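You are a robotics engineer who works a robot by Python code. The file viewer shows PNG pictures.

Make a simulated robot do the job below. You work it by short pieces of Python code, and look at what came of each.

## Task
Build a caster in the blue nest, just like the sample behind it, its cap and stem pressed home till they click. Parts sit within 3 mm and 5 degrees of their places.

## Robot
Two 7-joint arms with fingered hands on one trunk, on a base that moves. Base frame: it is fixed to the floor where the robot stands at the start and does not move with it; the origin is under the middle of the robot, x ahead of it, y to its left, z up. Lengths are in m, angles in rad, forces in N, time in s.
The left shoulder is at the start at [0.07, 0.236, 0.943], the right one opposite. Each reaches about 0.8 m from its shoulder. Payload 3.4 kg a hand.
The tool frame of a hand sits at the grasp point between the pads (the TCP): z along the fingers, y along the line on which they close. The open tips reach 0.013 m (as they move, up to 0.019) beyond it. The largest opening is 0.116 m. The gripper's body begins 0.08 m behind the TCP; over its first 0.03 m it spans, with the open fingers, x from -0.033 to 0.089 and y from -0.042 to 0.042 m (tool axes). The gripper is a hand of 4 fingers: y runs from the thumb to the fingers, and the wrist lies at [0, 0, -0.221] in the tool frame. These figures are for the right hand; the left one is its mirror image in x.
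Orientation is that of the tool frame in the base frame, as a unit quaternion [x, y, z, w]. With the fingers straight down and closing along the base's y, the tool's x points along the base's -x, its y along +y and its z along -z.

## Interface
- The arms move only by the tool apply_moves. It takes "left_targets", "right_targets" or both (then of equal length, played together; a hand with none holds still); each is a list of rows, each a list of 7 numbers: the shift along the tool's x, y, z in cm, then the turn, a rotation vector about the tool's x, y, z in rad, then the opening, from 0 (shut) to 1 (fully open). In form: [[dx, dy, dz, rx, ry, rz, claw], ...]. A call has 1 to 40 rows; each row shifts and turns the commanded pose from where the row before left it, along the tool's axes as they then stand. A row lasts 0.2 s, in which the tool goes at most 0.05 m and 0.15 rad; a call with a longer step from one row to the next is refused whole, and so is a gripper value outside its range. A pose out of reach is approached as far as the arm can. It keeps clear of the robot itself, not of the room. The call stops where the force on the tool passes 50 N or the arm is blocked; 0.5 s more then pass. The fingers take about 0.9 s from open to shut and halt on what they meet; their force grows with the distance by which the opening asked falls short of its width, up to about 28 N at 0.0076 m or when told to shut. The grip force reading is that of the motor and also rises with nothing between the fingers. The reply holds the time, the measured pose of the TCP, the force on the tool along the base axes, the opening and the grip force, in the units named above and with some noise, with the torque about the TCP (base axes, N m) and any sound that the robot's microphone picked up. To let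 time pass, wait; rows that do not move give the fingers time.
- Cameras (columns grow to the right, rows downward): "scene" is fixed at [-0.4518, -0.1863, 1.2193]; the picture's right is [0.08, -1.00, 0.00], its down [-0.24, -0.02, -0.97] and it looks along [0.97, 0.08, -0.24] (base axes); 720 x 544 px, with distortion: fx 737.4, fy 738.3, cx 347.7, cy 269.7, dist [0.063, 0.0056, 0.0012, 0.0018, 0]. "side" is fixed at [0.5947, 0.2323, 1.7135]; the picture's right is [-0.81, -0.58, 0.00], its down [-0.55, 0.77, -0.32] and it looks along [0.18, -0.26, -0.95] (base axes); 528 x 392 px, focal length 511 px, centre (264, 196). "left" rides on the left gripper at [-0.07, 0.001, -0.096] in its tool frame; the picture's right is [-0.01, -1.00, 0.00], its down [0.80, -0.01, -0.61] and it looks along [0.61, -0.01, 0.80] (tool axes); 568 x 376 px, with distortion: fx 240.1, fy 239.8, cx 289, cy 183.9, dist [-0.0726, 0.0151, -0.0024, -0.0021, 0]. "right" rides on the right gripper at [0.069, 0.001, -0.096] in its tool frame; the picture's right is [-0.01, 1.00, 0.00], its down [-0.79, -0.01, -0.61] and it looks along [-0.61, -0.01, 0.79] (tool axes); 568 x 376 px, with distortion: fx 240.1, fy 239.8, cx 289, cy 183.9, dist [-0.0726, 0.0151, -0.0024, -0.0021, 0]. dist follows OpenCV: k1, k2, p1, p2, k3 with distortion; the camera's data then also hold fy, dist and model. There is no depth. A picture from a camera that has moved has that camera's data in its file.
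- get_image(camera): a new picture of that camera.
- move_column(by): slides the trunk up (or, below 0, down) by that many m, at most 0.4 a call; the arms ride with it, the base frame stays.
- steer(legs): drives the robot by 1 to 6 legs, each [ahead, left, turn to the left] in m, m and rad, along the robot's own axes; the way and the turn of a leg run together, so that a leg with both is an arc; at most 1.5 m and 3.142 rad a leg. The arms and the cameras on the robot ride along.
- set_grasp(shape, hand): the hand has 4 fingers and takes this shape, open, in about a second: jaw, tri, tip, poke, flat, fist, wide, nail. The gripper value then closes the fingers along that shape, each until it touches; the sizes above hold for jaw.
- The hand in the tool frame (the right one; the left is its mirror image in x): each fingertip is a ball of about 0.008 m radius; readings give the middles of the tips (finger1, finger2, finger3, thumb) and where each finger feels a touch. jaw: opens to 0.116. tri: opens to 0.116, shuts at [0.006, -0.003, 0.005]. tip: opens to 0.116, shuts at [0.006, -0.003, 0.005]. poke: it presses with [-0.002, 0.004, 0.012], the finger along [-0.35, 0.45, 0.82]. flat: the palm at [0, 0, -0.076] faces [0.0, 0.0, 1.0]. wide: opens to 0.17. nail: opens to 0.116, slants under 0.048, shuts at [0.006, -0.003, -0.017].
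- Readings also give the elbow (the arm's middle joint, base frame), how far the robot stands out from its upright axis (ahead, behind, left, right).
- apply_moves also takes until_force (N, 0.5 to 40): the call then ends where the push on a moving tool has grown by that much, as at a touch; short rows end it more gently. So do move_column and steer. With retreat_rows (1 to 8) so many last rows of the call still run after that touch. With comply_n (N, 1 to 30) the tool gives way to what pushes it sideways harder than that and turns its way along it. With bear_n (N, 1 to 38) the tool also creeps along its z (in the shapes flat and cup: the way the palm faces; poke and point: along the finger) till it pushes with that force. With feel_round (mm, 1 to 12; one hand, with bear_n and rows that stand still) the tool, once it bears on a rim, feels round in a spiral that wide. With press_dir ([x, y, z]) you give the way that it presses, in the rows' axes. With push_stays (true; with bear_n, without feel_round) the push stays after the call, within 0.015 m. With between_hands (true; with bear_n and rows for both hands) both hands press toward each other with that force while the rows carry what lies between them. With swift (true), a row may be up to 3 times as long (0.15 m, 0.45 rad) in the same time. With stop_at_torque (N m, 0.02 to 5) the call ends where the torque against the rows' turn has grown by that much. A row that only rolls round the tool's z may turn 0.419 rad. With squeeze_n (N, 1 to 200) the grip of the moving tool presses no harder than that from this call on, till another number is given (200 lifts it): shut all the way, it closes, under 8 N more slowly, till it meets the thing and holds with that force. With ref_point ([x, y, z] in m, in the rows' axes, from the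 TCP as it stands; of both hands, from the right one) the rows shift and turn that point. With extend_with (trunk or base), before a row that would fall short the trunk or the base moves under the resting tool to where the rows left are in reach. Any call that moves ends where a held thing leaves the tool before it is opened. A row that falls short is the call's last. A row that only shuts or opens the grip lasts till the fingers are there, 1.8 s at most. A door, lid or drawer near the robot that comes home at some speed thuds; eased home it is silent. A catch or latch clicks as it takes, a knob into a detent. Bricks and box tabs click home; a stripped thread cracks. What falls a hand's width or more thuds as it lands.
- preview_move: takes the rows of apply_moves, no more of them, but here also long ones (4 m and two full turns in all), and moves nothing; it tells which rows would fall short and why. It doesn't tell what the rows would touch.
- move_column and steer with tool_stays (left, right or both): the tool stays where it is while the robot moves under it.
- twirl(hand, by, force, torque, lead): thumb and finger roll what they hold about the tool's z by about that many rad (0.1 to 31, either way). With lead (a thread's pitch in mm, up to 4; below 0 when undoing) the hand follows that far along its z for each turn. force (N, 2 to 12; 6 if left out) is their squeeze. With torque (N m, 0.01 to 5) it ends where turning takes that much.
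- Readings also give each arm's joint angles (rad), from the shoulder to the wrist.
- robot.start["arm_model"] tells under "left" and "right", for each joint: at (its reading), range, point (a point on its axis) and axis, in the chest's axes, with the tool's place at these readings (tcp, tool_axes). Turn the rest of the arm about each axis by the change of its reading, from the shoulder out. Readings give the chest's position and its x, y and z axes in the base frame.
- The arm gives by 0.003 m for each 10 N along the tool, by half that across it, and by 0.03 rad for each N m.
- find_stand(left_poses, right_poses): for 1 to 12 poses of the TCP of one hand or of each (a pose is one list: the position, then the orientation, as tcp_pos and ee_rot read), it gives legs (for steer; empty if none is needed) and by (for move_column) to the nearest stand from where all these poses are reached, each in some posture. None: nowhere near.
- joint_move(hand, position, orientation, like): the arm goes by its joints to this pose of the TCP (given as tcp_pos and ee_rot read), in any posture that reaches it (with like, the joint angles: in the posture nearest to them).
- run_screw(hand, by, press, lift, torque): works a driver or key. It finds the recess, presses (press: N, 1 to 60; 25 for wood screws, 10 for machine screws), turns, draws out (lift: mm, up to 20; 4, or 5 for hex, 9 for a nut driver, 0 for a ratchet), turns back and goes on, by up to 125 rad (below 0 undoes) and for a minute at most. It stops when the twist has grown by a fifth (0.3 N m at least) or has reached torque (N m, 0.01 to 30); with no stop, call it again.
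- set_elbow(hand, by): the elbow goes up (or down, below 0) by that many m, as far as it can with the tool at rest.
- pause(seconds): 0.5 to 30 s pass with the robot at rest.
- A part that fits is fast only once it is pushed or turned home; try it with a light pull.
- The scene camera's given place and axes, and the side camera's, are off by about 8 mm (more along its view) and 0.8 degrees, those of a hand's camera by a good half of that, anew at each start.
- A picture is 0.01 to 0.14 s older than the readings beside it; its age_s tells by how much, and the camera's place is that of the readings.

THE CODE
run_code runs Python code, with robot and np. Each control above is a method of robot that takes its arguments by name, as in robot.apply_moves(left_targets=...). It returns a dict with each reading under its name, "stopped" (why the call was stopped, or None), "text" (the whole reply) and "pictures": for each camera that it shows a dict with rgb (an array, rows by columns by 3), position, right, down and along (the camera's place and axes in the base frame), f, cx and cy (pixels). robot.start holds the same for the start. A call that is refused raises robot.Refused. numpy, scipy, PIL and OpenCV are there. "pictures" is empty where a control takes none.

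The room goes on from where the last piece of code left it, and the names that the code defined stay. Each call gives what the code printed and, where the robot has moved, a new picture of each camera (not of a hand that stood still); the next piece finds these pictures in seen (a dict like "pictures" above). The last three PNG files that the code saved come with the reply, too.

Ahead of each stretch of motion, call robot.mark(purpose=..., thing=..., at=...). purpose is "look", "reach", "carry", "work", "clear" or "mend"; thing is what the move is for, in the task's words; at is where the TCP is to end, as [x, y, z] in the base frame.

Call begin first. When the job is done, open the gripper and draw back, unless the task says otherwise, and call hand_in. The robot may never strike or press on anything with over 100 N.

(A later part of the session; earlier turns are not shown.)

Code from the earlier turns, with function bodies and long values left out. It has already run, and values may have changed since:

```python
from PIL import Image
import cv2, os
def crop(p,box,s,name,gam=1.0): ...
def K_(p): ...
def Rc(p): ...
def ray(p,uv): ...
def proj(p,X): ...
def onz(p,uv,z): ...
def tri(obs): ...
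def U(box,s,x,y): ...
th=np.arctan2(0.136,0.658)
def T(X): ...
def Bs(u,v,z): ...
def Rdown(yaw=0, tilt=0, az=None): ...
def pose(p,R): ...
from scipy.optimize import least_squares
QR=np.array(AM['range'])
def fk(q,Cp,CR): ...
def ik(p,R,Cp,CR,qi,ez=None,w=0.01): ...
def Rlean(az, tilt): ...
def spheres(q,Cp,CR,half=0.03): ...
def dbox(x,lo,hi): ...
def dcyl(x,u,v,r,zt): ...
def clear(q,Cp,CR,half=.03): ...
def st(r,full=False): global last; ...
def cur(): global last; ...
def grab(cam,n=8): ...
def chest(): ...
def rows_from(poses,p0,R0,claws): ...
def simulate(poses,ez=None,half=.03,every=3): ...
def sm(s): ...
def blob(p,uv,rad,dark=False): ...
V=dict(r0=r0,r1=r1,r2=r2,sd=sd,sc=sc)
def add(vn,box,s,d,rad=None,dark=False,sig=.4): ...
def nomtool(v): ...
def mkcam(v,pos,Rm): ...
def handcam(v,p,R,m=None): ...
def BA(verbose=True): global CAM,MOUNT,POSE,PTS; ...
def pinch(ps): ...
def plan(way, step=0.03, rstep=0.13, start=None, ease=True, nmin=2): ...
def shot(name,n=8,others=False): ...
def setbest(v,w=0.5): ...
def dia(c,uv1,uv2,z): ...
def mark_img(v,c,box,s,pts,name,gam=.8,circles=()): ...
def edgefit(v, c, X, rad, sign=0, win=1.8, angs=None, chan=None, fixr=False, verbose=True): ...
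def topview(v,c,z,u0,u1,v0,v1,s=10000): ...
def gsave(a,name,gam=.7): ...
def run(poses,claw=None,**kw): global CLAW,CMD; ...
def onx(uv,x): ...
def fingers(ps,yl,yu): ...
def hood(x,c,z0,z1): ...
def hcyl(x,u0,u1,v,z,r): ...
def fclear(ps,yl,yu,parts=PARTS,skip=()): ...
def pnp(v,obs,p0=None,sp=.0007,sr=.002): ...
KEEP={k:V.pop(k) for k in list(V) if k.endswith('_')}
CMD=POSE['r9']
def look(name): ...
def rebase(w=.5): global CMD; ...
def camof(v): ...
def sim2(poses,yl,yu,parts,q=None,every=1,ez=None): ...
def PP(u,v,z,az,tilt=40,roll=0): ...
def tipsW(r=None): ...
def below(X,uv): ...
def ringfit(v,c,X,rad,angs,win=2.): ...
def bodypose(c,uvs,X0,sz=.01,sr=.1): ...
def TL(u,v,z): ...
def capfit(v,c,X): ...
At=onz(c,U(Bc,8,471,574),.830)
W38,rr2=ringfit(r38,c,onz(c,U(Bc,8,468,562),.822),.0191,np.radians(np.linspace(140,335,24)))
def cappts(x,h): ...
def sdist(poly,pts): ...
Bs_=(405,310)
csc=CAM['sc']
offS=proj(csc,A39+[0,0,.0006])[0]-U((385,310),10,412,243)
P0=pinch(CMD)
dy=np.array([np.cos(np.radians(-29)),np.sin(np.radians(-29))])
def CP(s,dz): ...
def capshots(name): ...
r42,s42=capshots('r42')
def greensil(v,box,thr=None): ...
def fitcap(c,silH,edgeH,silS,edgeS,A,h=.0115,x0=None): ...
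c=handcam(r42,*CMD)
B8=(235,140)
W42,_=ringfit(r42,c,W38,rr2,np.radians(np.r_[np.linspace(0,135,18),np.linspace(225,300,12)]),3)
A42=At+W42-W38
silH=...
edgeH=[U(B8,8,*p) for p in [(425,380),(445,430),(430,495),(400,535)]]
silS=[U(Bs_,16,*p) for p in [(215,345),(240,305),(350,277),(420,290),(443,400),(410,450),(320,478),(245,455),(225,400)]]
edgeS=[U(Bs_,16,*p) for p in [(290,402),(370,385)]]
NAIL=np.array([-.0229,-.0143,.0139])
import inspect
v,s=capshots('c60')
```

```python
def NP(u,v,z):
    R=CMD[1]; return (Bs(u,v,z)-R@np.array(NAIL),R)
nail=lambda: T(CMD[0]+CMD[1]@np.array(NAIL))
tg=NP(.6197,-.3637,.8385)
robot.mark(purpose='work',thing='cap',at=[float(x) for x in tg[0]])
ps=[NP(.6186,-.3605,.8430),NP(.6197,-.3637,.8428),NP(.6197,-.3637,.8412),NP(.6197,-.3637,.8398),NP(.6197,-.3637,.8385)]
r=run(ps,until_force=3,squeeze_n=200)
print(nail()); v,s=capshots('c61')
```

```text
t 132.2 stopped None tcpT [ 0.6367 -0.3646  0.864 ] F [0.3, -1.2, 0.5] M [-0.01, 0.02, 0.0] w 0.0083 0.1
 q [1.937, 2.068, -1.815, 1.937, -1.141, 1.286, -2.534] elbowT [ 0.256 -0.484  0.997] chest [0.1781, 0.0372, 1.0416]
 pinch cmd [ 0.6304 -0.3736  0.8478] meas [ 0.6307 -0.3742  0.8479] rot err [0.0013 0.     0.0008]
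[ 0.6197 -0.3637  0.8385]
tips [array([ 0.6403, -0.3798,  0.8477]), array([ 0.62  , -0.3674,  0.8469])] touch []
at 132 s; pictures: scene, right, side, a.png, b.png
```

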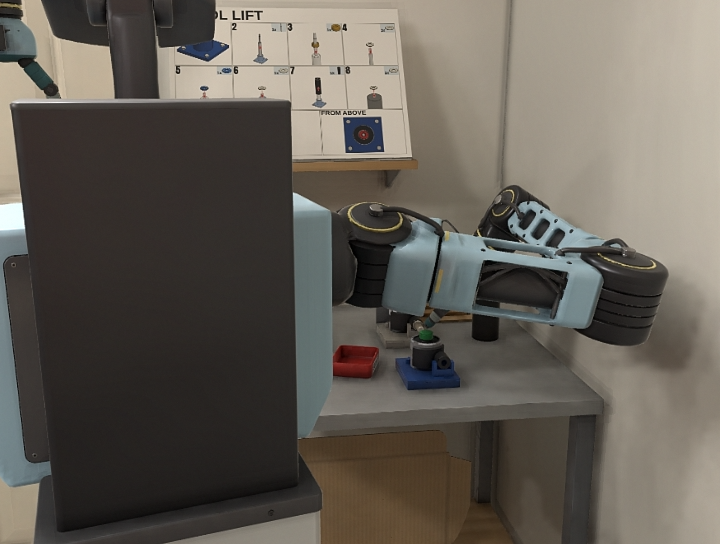

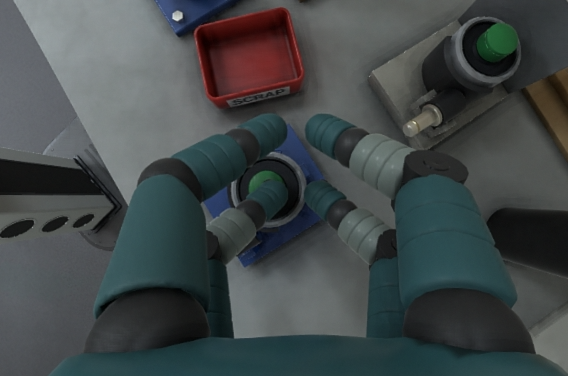

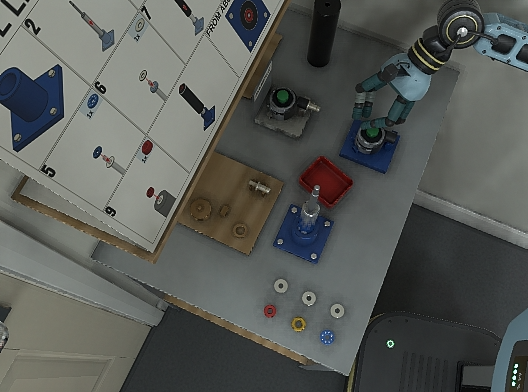

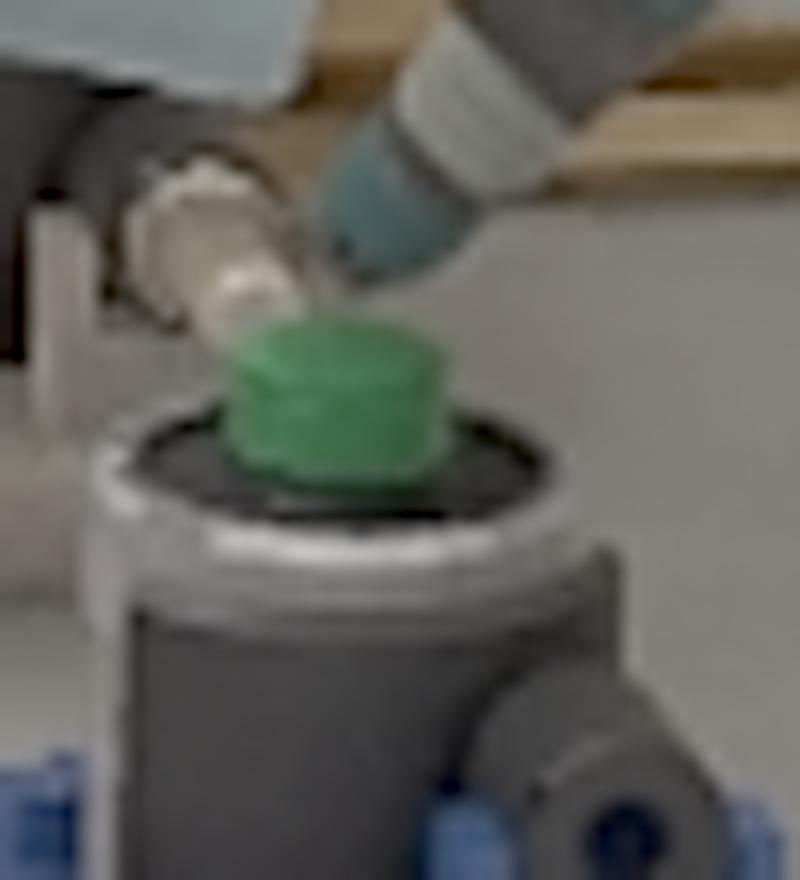

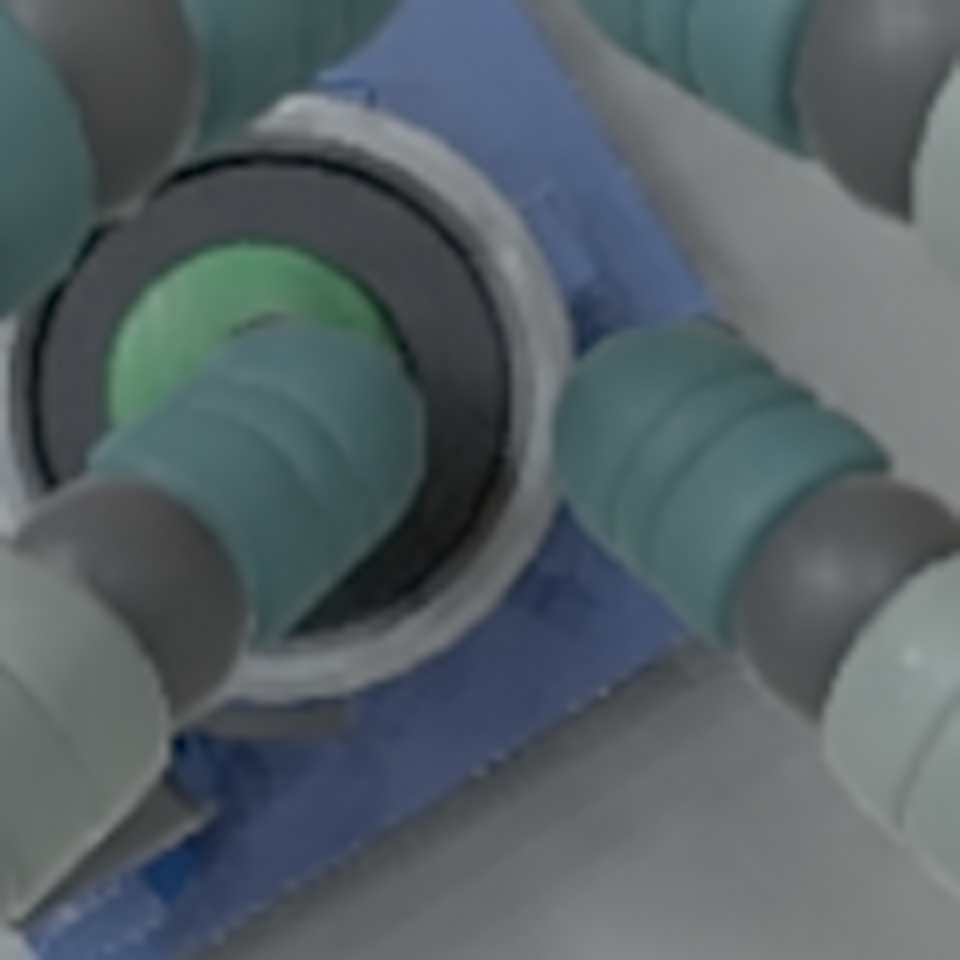

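```python
tg=NP(.6186,-.3608,.8320)
robot.mark(purpose='work',thing='cap',at=[float(x) for x in tg[0]])
ps=[NP(.6186,-.3608,.8385)]+[NP(.6186,-.3608,z) for z in np.arange(.8377,.8325,-.0008)]
r=run(ps,until_force=5)
print([l for l in r['text'].split('\n') if not l.startswith('left') and ('right_' not in l or 'force' in l or 'touch' in l or 'tips' in l)])
print(nail()); v,s=capshots('c62')
```

```text
t 134.4 stopped stopped in row 8 (right hand): the force on the tool changed by as much as was asked; the commanded pose now lies on the row's line, as far along as the tool got tcpT [ 0.6353 -0.3613  0.8615] F [0.9, -0.5, 2.1] M [-0.02, -0.01, -0.02] w 0.0083 0.1
 q [1.93, 2.072, -1.817, 1.946, -1.141, 1.278, -2.534] elbowT [ 0.256 -0.486  1.002] chest [0.1779, 0.0374, 1.0415]
 pinch cmd [ 0.6293 -0.3707  0.8449] meas [ 0.6293 -0.3709  0.8455] rot err [-0.0015  0.0027  0.0031]
  right_touch [None, None, [-0.023, -0.013, 0.0139], None]
['t: 134.4', 'right_ft_force: [0.9, -0.5, 2.1]', 'right_grip_force: 0.1', 'right_fingertips: [[0.0184, 0.0111, 0.0038], [-0.0191, 0.0117, 0.0051], [-0.0198, -0.0121, 0.0056], [0.0184, -0.0126, 0.0046]]', 'right_touch: [-, -, [-0.023, -0.013, 0.0139], -]', "right joints allow a turn about the tool's z of: [6.283, -0.524]", 'trunk travel left (down, up): [-0.549, 0.391]', 'robot x, y, heading: [0.1736, 0.0376, 0.414]', 'stands out: [0.568, 0.263, 0.359, 0.608]', 'chest position: [0.1779, 0.0374, 1.0415]', 'chest axes: [[0.9149, 0.4038, -0.0016], [-0.4038, 0.9149, 0.0011], [0.0019, -0.0004, 1.0]]', "stopped in row 8 (right hand): the force on the tool changed by as much as was asked; the commanded pose now lies on the row's line, as far along as the tool got"]
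[ 0.6186 -0.3608  0.8355]
tips [array([ 0.6392, -0.3769,  0.8447]), array([ 0.6189, -0.3645,  0.8439])] touch [None, None, array([ 0.6197, -0.3616,  0.8355]), None]
at 134 s; pictures: scene, side, a.png, b.png
```

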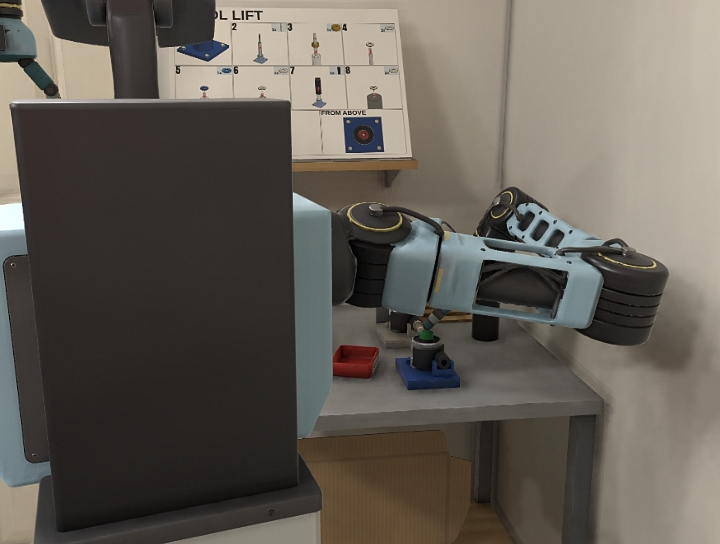

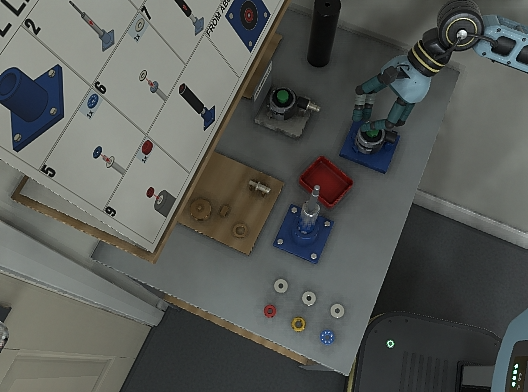

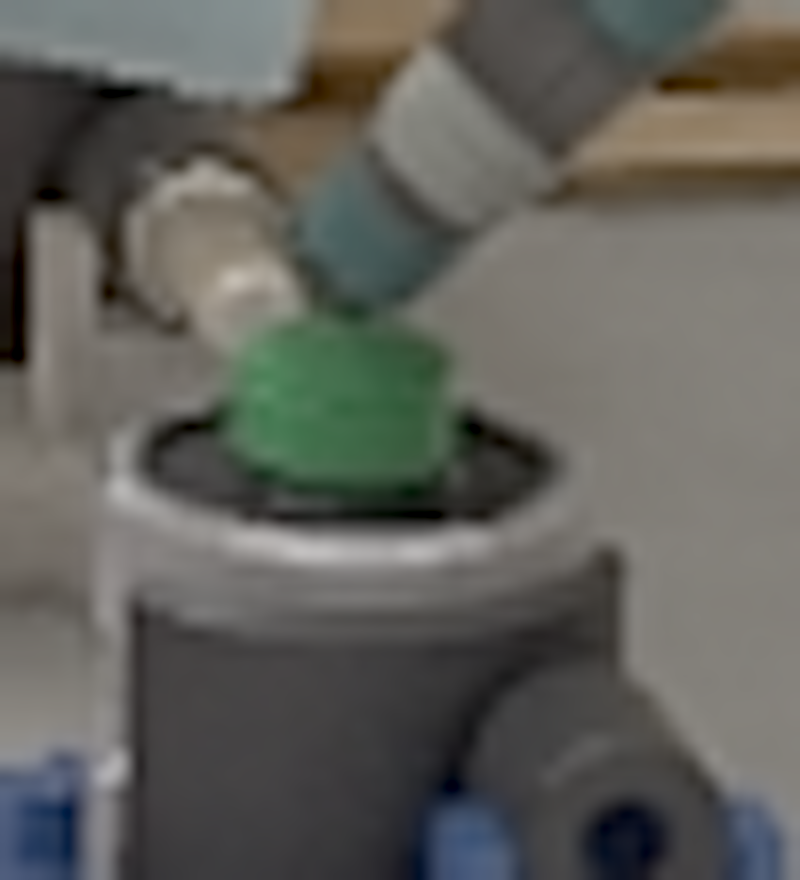

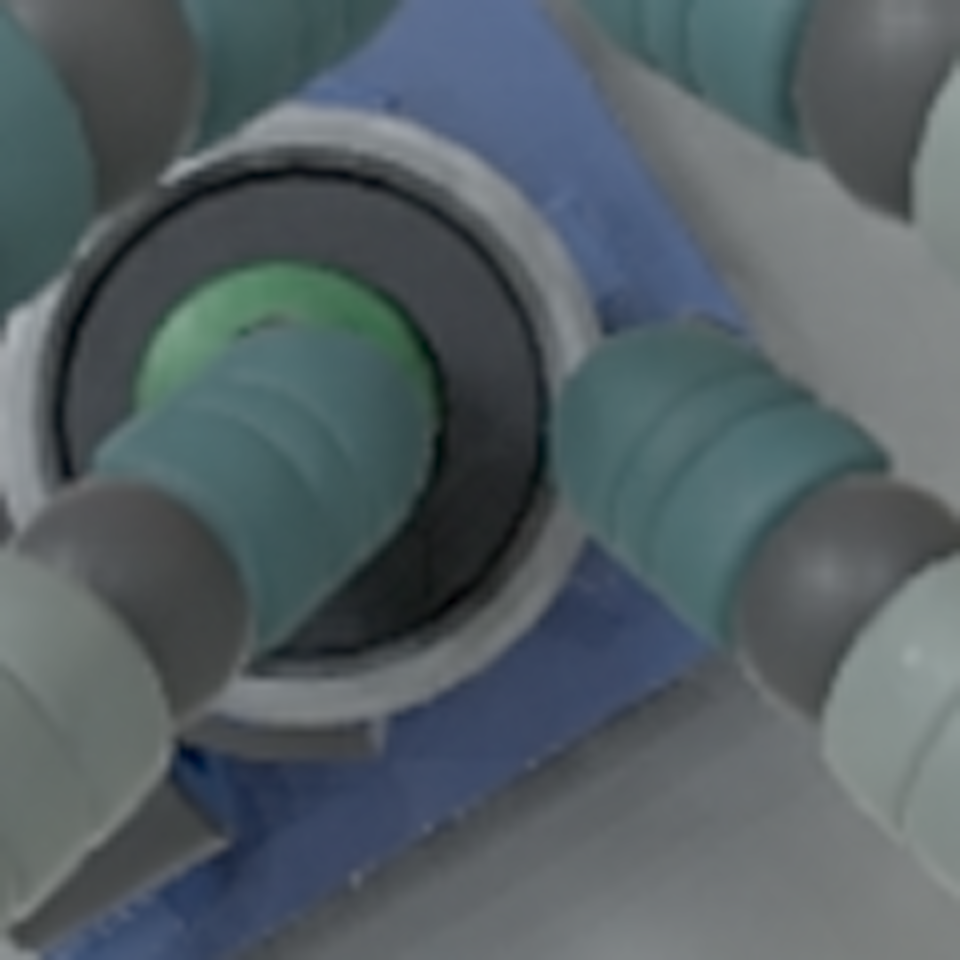

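```python
def tail(r): print([l for l in r['text'].split('\n') if not l.startswith(('left','right_','right joints','trunk','robot x','stands','chest','t:'))])
n0=nail(); hd=np.array([.35,.94])
ps=[NP(n0[0]+hd[0]*.33*d,n0[1]+hd[1]*.33*d,n0[2]-d) for d in np.arange(.001,.0081,.001)]
robot.mark(purpose='work',thing='cap',at=[float(x) for x in ps[-1][0]])
r=run(ps,until_force=20); tail(r)
print(r['right_fingertips'],'F table',T(np.array(r['right_ft_force'])))
print(nail(), 'meas nail',T(cur()[0]+cur()[1]@np.array(NAIL))); v,s=capshots('c63')
```

```text
t 136.8 stopped None tcpT [ 0.6359 -0.3582  0.8602] F [0.3, -1.0, 14.6] M [-0.11, 0.22, -0.01] w 0.0084 0.0
 q [1.923, 2.066, -1.824, 1.95, -1.143, 1.262, -2.532] elbowT [ 0.256 -0.485  0.999] chest [0.1758, 0.0364, 1.0411]
 pinch cmd [ 0.6302 -0.3682  0.8369] meas [ 0.6298 -0.3679  0.8442] rot err [-0.0014  0.0005  0.0006]
  right_touch [None, None, [-0.023, -0.0107, 0.0132], None]
  heard snap
['heard: snap']
[[0.0184, 0.0111, 0.0038], [-0.0191, 0.0117, 0.0051], [-0.0194, -0.0108, 0.0037], [0.0184, -0.0126, 0.0046]] F table [ 0.0914 -1.04   14.6   ]
[ 0.6195 -0.3583  0.8275] meas nail [ 0.6191 -0.358   0.8348]
tips [array([ 0.6401, -0.3744,  0.8367]), array([ 0.6204, -0.3635,  0.8376])] touch [None, None, array([ 0.6223, -0.3607,  0.828 ]), None]
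at 137 s; pictures: scene, right, side, a.png, b.png
```

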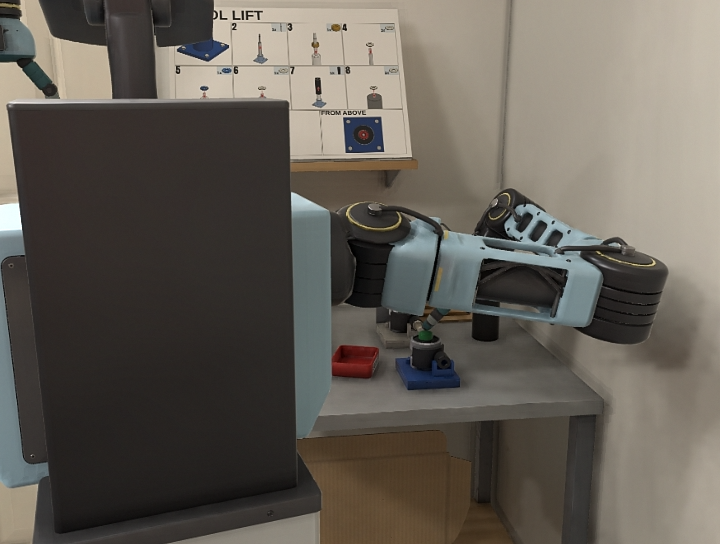

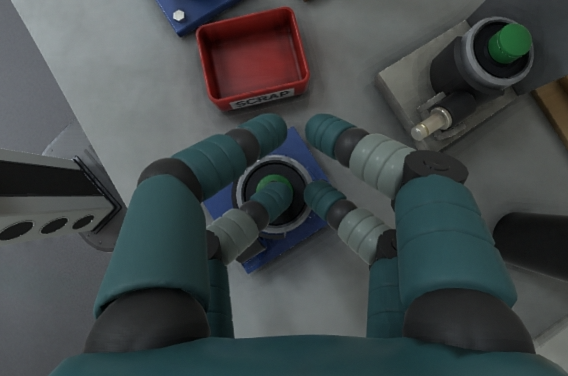

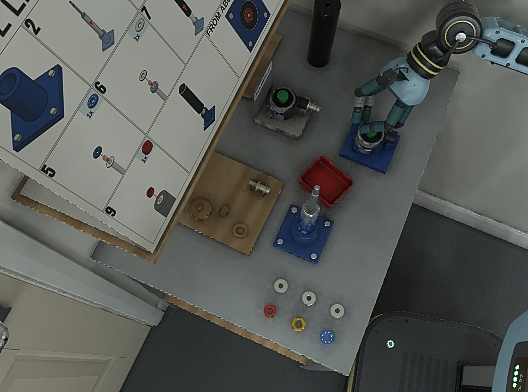

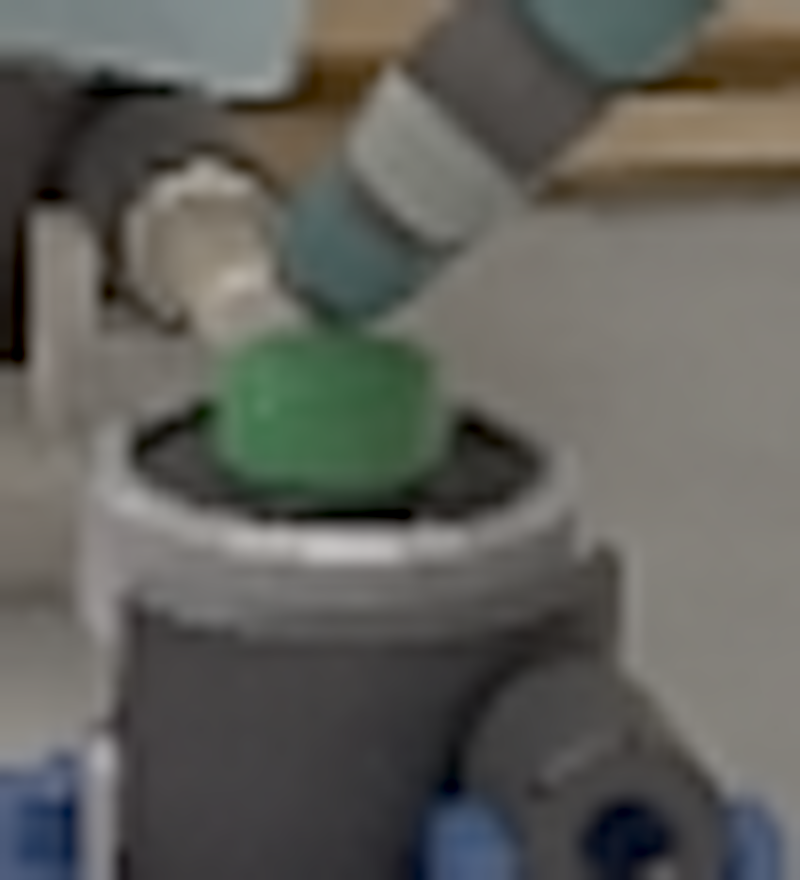

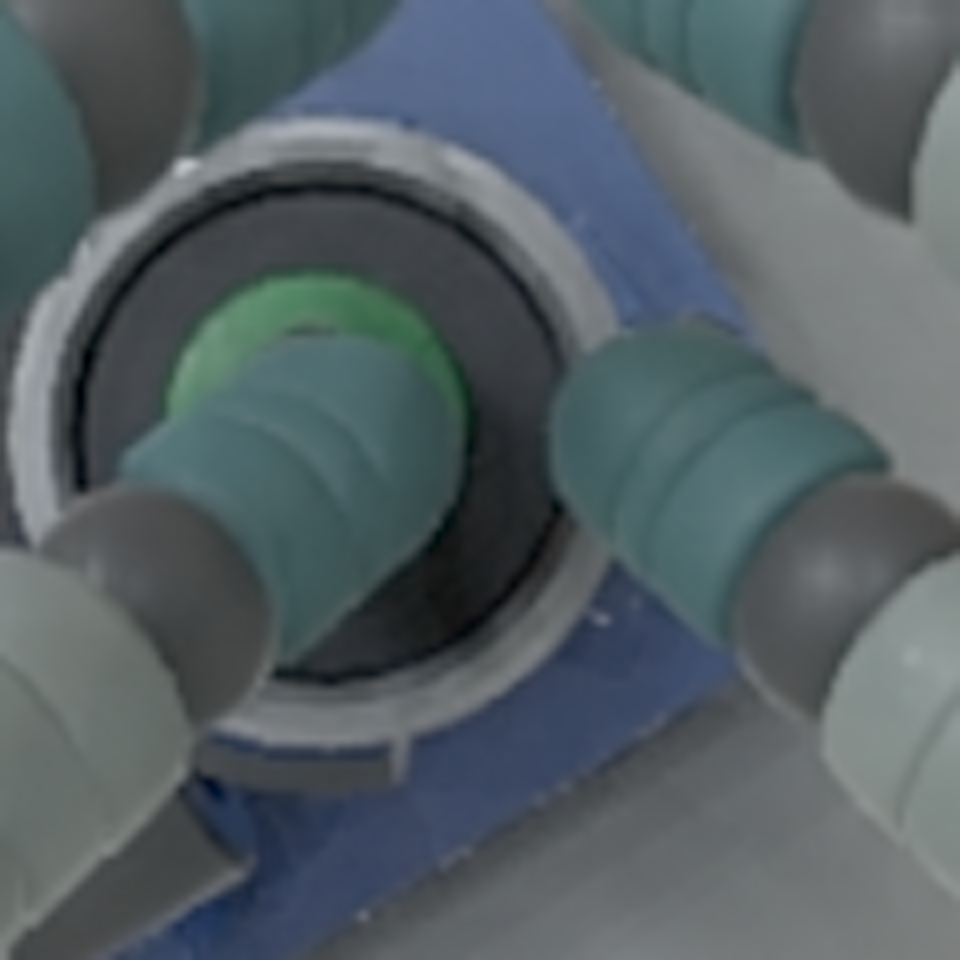

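```python
S0=Bs(.772,-.186,.79)
ALL={}
for k,v in list(KEEP.items())+[(k,V[k]) for k in ['r0','r1','r2','r3','r9']]:
    c=CAM[k] if k in CAM else (handcam(v,*v['cmd']) if 'cmd' in v else handcam(v,*v['tcp']))
    ALL[k]=(v,c)
    d=S0-c['position']
    if d@c['along']>0:
        uv=proj(c,S0)[0]
        if 20<uv[0]<548 and 10<uv[1]<366: print(k,np.round(uv),'dist',round(np.linalg.norm(d),3),'cam',np.round(T(c['position']),3))
def tile(keys,X,hw,s,name,pts=(),gam=.8,cols=3):
    ims=[];boxes={}
    for k in keys:
        v,c=ALL[k]; uv=proj(c,X)[0]; H,W=v['rgb'].shape[:2]
        x0=int(np.clip(uv[0]-hw,0,W-2*hw)); y0=int(np.clip(uv[1]-hw,0,H-2*hw)); b=(x0,y0,x0+2*hw,y0+2*hw); boxes[k]=b
        mark_img(v,c,b,s,pts,'/tmp/t.png',gam); a=np.array(Image.open('/tmp/t.png')); cv2.putText(a,k,(5,20),0,.7,(255,255,0),2); ims.append(a)
    while len(ims)%cols: ims.append(ims[0]*0)
    Image.fromarray(np.vstack([np.hstack(ims[i:i+cols]) for i in range(0,len(ims),cols)])).save(name); return boxes
ALL['sd']=(V['sd'],CAM['sd'])
bx=tile(['r35','r36','r3','r2','r9','sd'],S0,40,6,'a.png'); print(bx)
```

```text
r4_ [324. 329.] dist 0.18 cam [ 0.771 -0.095  0.945]
r5_ [324. 329.] dist 0.18 cam [ 0.771 -0.095  0.945]
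r10 [204. 362.] dist 0.154 cam [ 0.868 -0.178  0.91 ]
r14 [137. 321.] dist 0.186 cam [ 0.893 -0.183  0.931]
r19 [366. 330.] dist 0.197 cam [ 0.864 -0.112  0.947]
r20 [428. 334.] dist 0.178 cam [ 0.885 -0.117  0.908]
r21 [428. 334.] dist 0.178 cam [ 0.885 -0.117  0.908]
r22 [384. 296.] dist 0.177 cam [ 0.877 -0.141  0.925]
r35 [266. 275.] dist 0.146 cam [ 0.808 -0.154  0.928]
r36 [263. 297.] dist 0.127 cam [ 0.81  -0.151  0.906]
r37 [262. 299.] dist 0.127 cam [ 0.811 -0.151  0.906]
r0 [361. 267.] dist 0.612 cam [ 0.254 -0.25   1.11 ]
r1 [233. 152.] dist 0.497 cam [ 0.514 -0.126  1.21 ]
r2 [376.  19.] dist 0.264 cam [ 0.651 -0.292  0.999]
r3 [321. 294.] dist 0.194 cam [ 0.766 -0.109  0.968]
r9 [226. 315.] dist 0.183 cam [ 0.863 -0.18   0.949]
{'r35': (226, 234, 306, 314), 'r36': (222, 257, 302, 337), 'r3': (281, 253, 361, 333), 'r2': (336, 0, 416, 80), 'r9': (186, 275, 266, 355), 'sd': (219, 146, 299, 226)}
at 137 s; pictures: t.png, a.png
```

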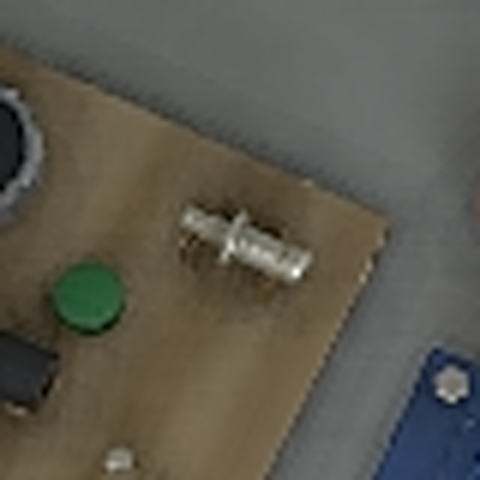

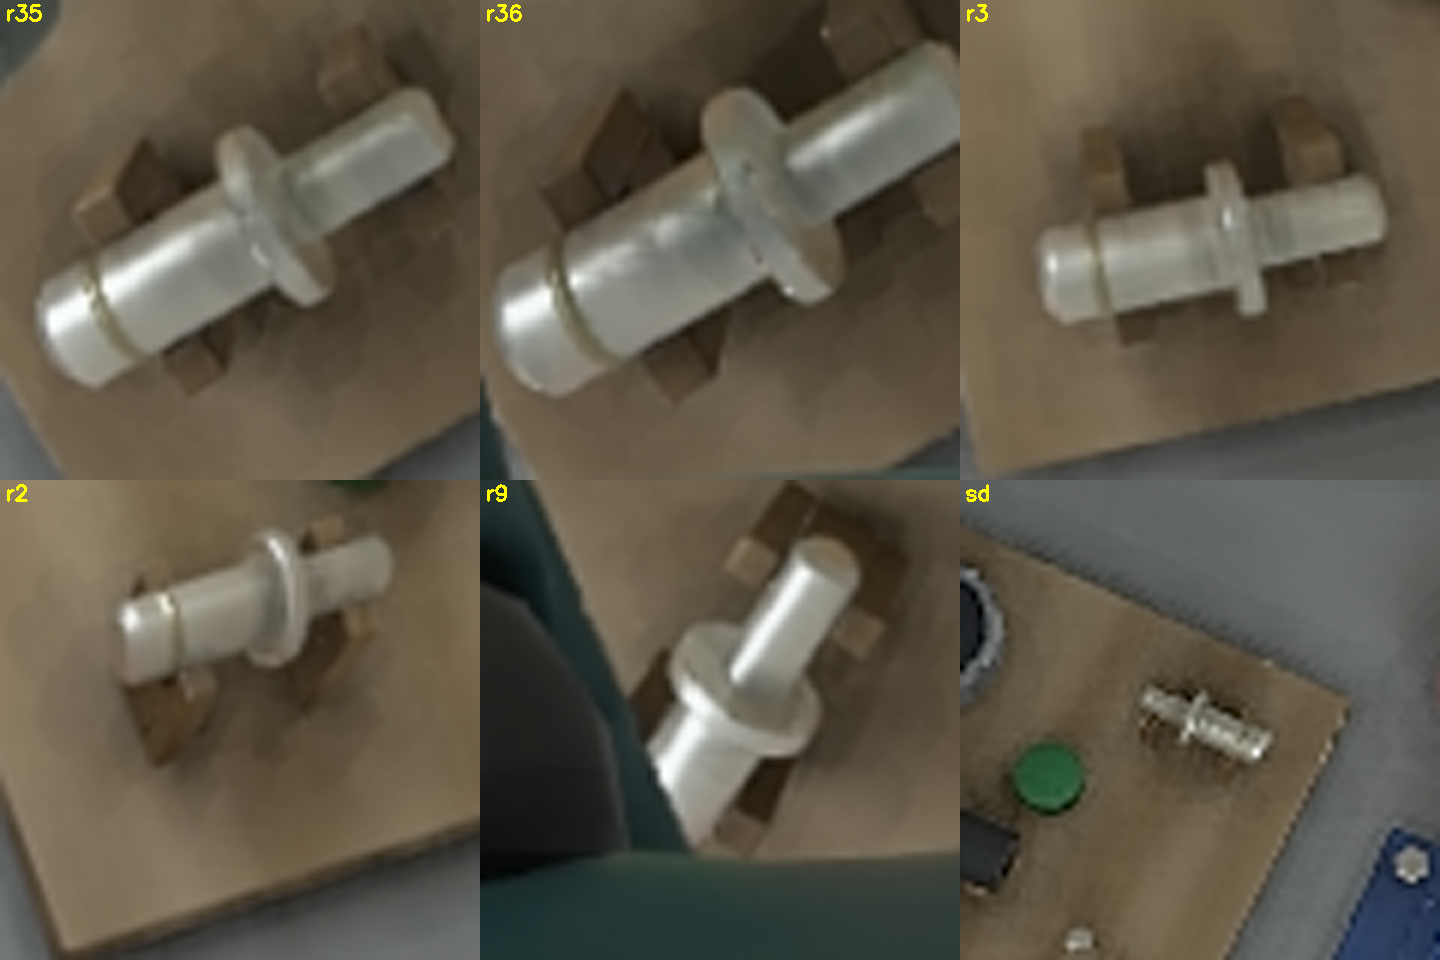

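```python
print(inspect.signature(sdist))
def stemring(x,dims):
    C=Bs(*x[:3]); a=th+x[3]; ax=np.array([np.cos(a)*np.cos(x[4]),np.sin(a)*np.cos(x[4]),np.sin(x[4])]); e1=np.array([-np.sin(a),np.cos(a),0]); e2=np.cross(ax,e1)
    t=np.linspace(0,2*np.pi,40,endpoint=False); ring=lambda s,r: C+ax*s+r*(np.outer(np.cos(t),e1)+np.outer(np.sin(t),e2))
    r1,L1,rc,tc,r2,L2=dims
    return [np.vstack([ring(-L1,r1-.0012),ring(-L1+.0012,r1),ring(-tc,r1)]),np.vstack([ring(-tc,rc),ring(0,rc)]),np.vstack([ring(0,r2),ring(L2-.0008,r2),ring(L2,r2-.0008)])]
def hull_sd(P2,pts):
    from scipy.spatial import ConvexHull
    H=ConvexHull(P2); return (np.array(pts)@H.equations[:,:2].T+H.equations[:,2]).max(1)
def stem_sd(c,x,dims,pts,off=0): return np.min([hull_sd(proj(c,P)-off,pts) for P in stemring(x,dims)],0)
def edgepts(v,c,x,dims,chan,rng=3.0):
    from scipy.spatial import ConvexHull
    from scipy.ndimage import map_coordinates
    out=[]
    for P in stemring(x,dims):
        p=proj(c,P); H=p[ConvexHull(p).vertices]
        H=np.vstack([H,H[:1]]); s=np.r_[0,np.cumsum(np.linalg.norm(np.diff(H,axis=0),axis=1))]
        ss=np.arange(0,s[-1],1.5); f=lambda t:np.c_[np.interp(t%s[-1],s,H[:,0]),np.interp(t%s[-1],s,H[:,1])]
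        Q=f(ss); tg=f(ss+.5)-f(ss-.5); N=np.c_[tg[:,1],-tg[:,0]]; N/=np.linalg.norm(N,axis=1)[:,None]
        ok=stem_sd(c,x,dims,Q+N*2)>1.5
        for q,n in zip(Q[ok],N[ok]):
            t=np.arange(-rng,rng+.01,.1); pp=q+np.outer(t,n); val=map_coordinates(chan,[pp[:,1],pp[:,0]],order=3,mode='nearest')
            g=-np.gradient(val,t); i=np.argmax(g)
            if 0<i<len(t)-1 and g[i]>8: out.append(pp[i])
    return np.array(out)
keys=['r35','r36','r3','r2','r9','r4_','r19','r20','r22']
x=np.array([.7745,-.186,.79,0,0]); dims=np.array([.0055,.025,.0085,.0025,.004,.018])
def drawstem(keys,x,dims,name,E=None,hw=45,s=5,X=None,off={}):
    from scipy.spatial import ConvexHull
    ims=[]
    for k in keys:
        v,c=ALL[k]; uv=proj(c,Bs(*x[:3]))[0]; H,W=v['rgb'].shape[:2]
        x0=int(np.clip(uv[0]-hw,0,W-2*hw)); y0=int(np.clip(uv[1]-hw,0,H-2*hw)); b=(x0,y0,x0+2*hw,y0+2*hw)
        a=cv2.resize(v['f32'][b[1]:b[3],b[0]:b[2]],None,fx=s,fy=s,interpolation=cv2.INTER_CUBIC); a=(255*np.clip(a/255,0,1)**.8).astype(np.uint8).copy()
        f=lambda p:np.round((p-[b[0],b[1]]+.5)*s-.5).astype(np.int32)
        for P in stemring(x,dims):
            p=proj(c,P)-off.get(k,0); cv2.polylines(a,[f(p[ConvexHull(p).vertices])],True,(255,0,0),1)
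        if E is not None:
            for p in E[k]: cv2.circle(a,tuple(int(i) for i in f(p)),1,(0,255,0),-1)
        cv2.putText(a,k,(5,20),0,.7,(255,255,0),2); ims.append(a)
    cols=min(3,len(ims))
    while len(ims)%cols: ims.append(ims[0]*0)
    Image.fromarray(np.vstack([np.hstack(ims[i:i+cols]) for i in range(0,len(ims),cols)])).save(name)
drawstem(keys,x,dims,'a.png')
```

```text
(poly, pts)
at 137 s; pictures: a.png
```

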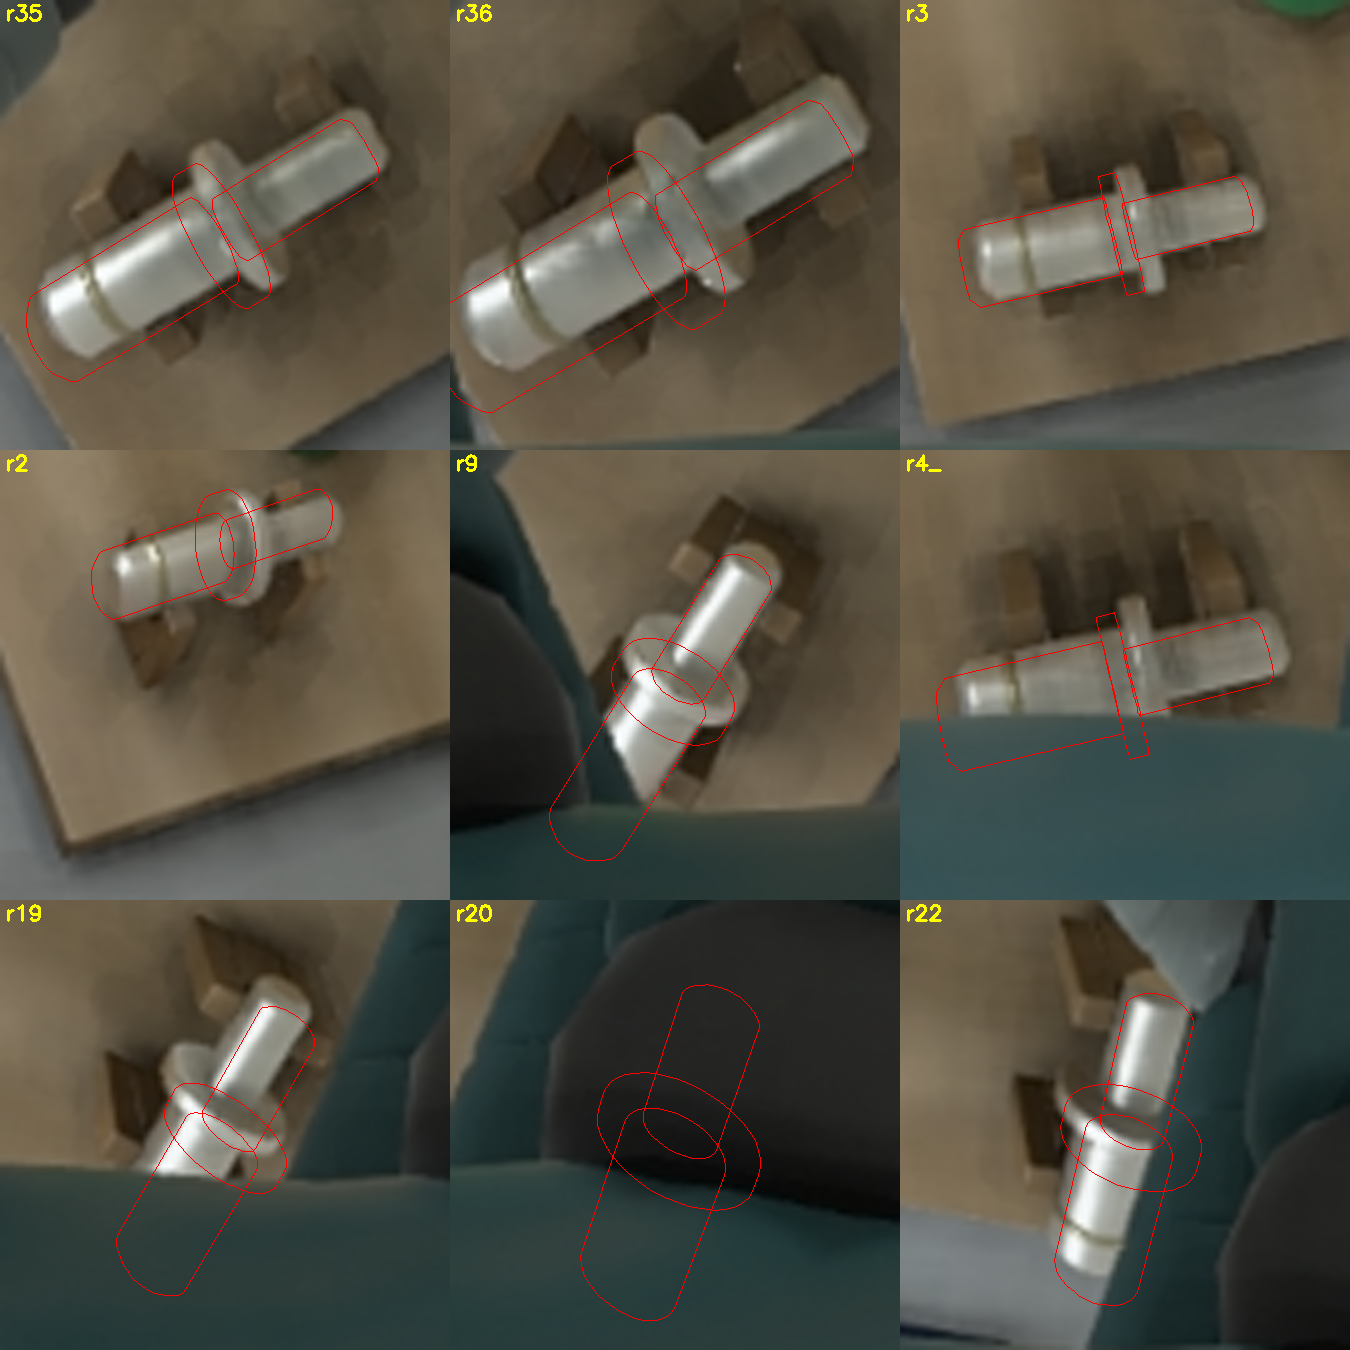

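```python
keys=['r35','r36','r3','r2','r9','r19']
x=np.array([.7768,-.1853,.7885,0,0]); dims=np.array([.0055,.025,.009,.0028,.0042,.017]); off={k:np.zeros(2) for k in keys}
from scipy.ndimage import binary_dilation
for it in range(4):
    E={}
    for k in keys:
        v,c=ALL[k]; f=v['f32']; c2=dict(c); c2['cx']=c['cx']-off[k][0]; c2['cy']=c['cy']-off[k][1]
        e=edgepts(v,c2,x,dims,f[...,2],rng=4 if it<2 else 2)
        bad=binary_dilation((f[...,1]-f[...,0]>12)&(f[...,0]<80),iterations=4)
        E[k]=np.array([p for p in e if not bad[int(round(p[1])),int(round(p[0]))]])
    def res(p):
        r=[stem_sd(ALL[k][1],p[:5],p[5:11],E[k],p[11+2*i:13+2*i])/1.5 for i,k in enumerate(keys)]
        return np.concatenate(r+[p[11:]/1.0,[p[4]/.02]])
    p0=np.r_[x,dims,np.concatenate([off[k] for k in keys])]; sc_=np.r_[[1e-3]*3,.02,.02,[1e-3]*6,[1]*(2*len(keys))]
    s=least_squares(lambda q:res(q*sc_),p0/sc_,loss='soft_l1',f_scale=.7,diff_step=None); p=s.x*sc_
    x=p[:5];dims=p[5:11];off={k:p[11+2*i:13+2*i] for i,k in enumerate(keys)}
print(x,np.degrees(x[3:]),dims*1000,off)
XS=x.copy(); DS=dims.copy()
drawstem(keys,x,dims,'a.png',E,off=off)
```

```text
[ 0.7777 -0.1857  0.7874 -0.0188  0.0028] [-1.075   0.1631] [ 5.4702 25.3568  8.9147  2.6295  3.9549 16.8612] {'r35': array([ 0.7904, -0.4115]), 'r36': array([-0.0827,  1.4208]), 'r3': array([-0.3368, -1.7615]), 'r2': array([-0.9535, -0.2129]), 'r9': array([-0.0576, -1.6587]), 'r19': array([1.2856, 1.6038])}
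at 137 s; pictures: a.png
```

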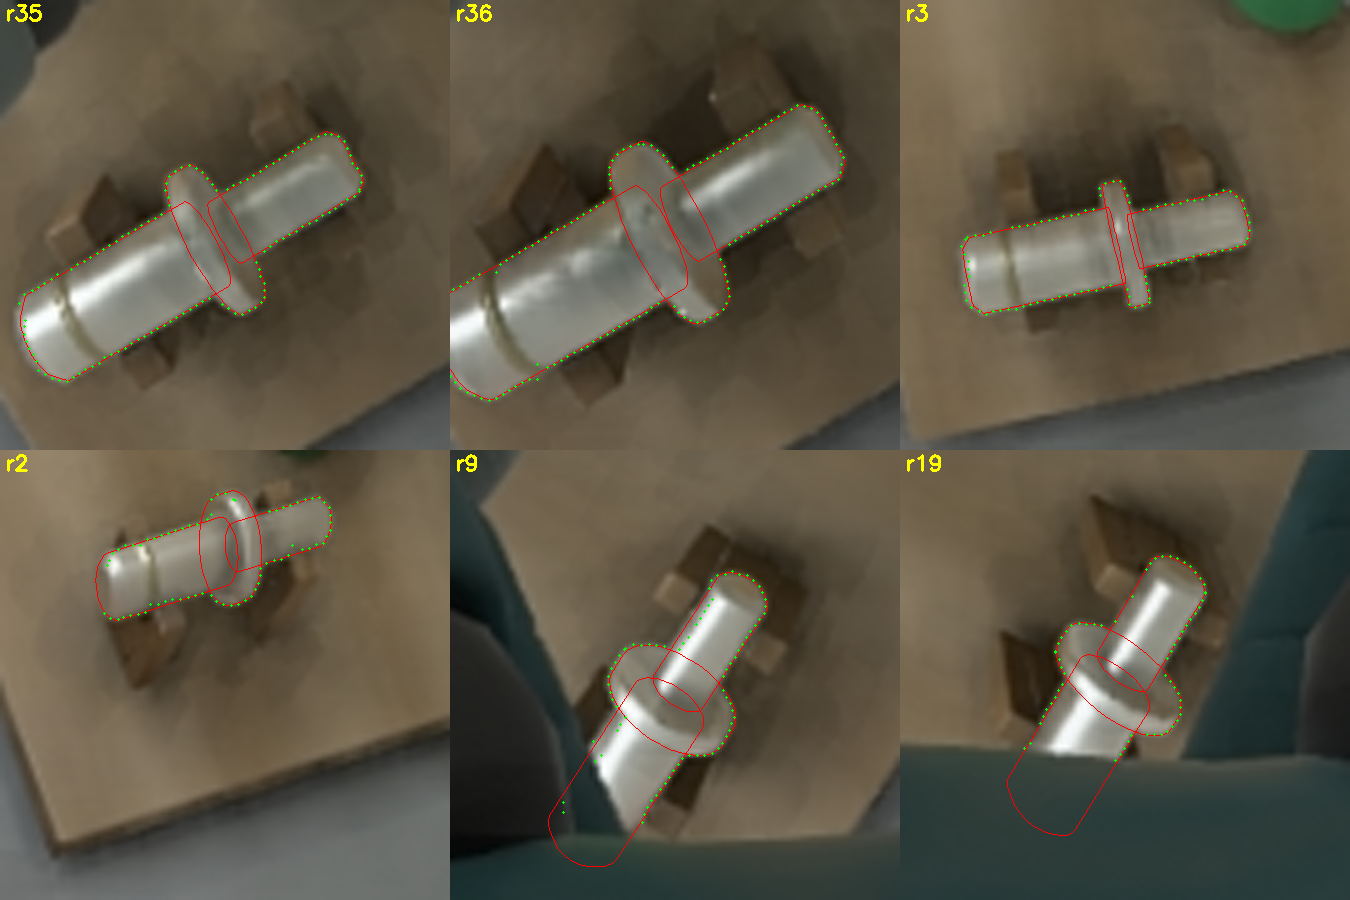

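```python
print(QR)
def UU(k,x,y):
    i=['r35','r36','r3','r2','r9','sd'].index(k); return np.array(U(bx[k],6,x-480*(i%3),y-480*(i//3)))
def cam_off(k):
    c=dict(ALL[k][1]); c['cx']=c['cx']-off[k][0]; c['cy']=c['cy']-off[k][1]; return c
for nm,obs in {'front L end face':[('r35',103,212),('r36',573,203),('r3',1103,185),('r2',158,575)],'front R end face':[('r35',192,370),('r36',678,375),('r2',200,688),('r9',738,832)],'rear L':[('r35',343,80),('r36',850,42),('r3',1310,158),('r9',750,560),('r2',328,528)],'rear R':[('r9',858,637),('r2',360,622),('r36',945,195)]}.items():
    X,e=tri([(cam_off(k),UU(k,x_,y_)) for k,x_,y_ in obs]); print(nm,T(X),e)
```

```text
[[-1.1519  2.9671]
 [-0.4014  2.5656]
 [-2.5656  2.5656]
 [ 0.0349  2.5133]
 [-2.8623  2.8623]
 [-2.0071  2.0071]
 [-3.002   3.002 ]]
front L end face [ 0.7618 -0.1767  0.7869] [array([-0.2,  0.1]), array([-1. , -2.2]), array([0.5, 1.5]), array([-0.1,  0.2])]
front R end face [ 0.7613 -0.1943  0.7871] [array([ 0.3, -0.4]), array([-0.3, -0.5]), array([-0.4, -0.6]), array([1.2, 0.8])]
rear L [ 0.7885 -0.1783  0.7873] [array([-0.2,  0.5]), array([ 0.2, -0.6]), array([ 1.1, -0.1]), array([-0.3,  0.5]), array([-0.6,  0.3])]
rear R [ 0.7882 -0.1933  0.7875] [array([0.3, 0. ]), array([-0.2, -0.2]), array([-0., -0.])]
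at 137 s; pictures: none, as the robot has not moved
```

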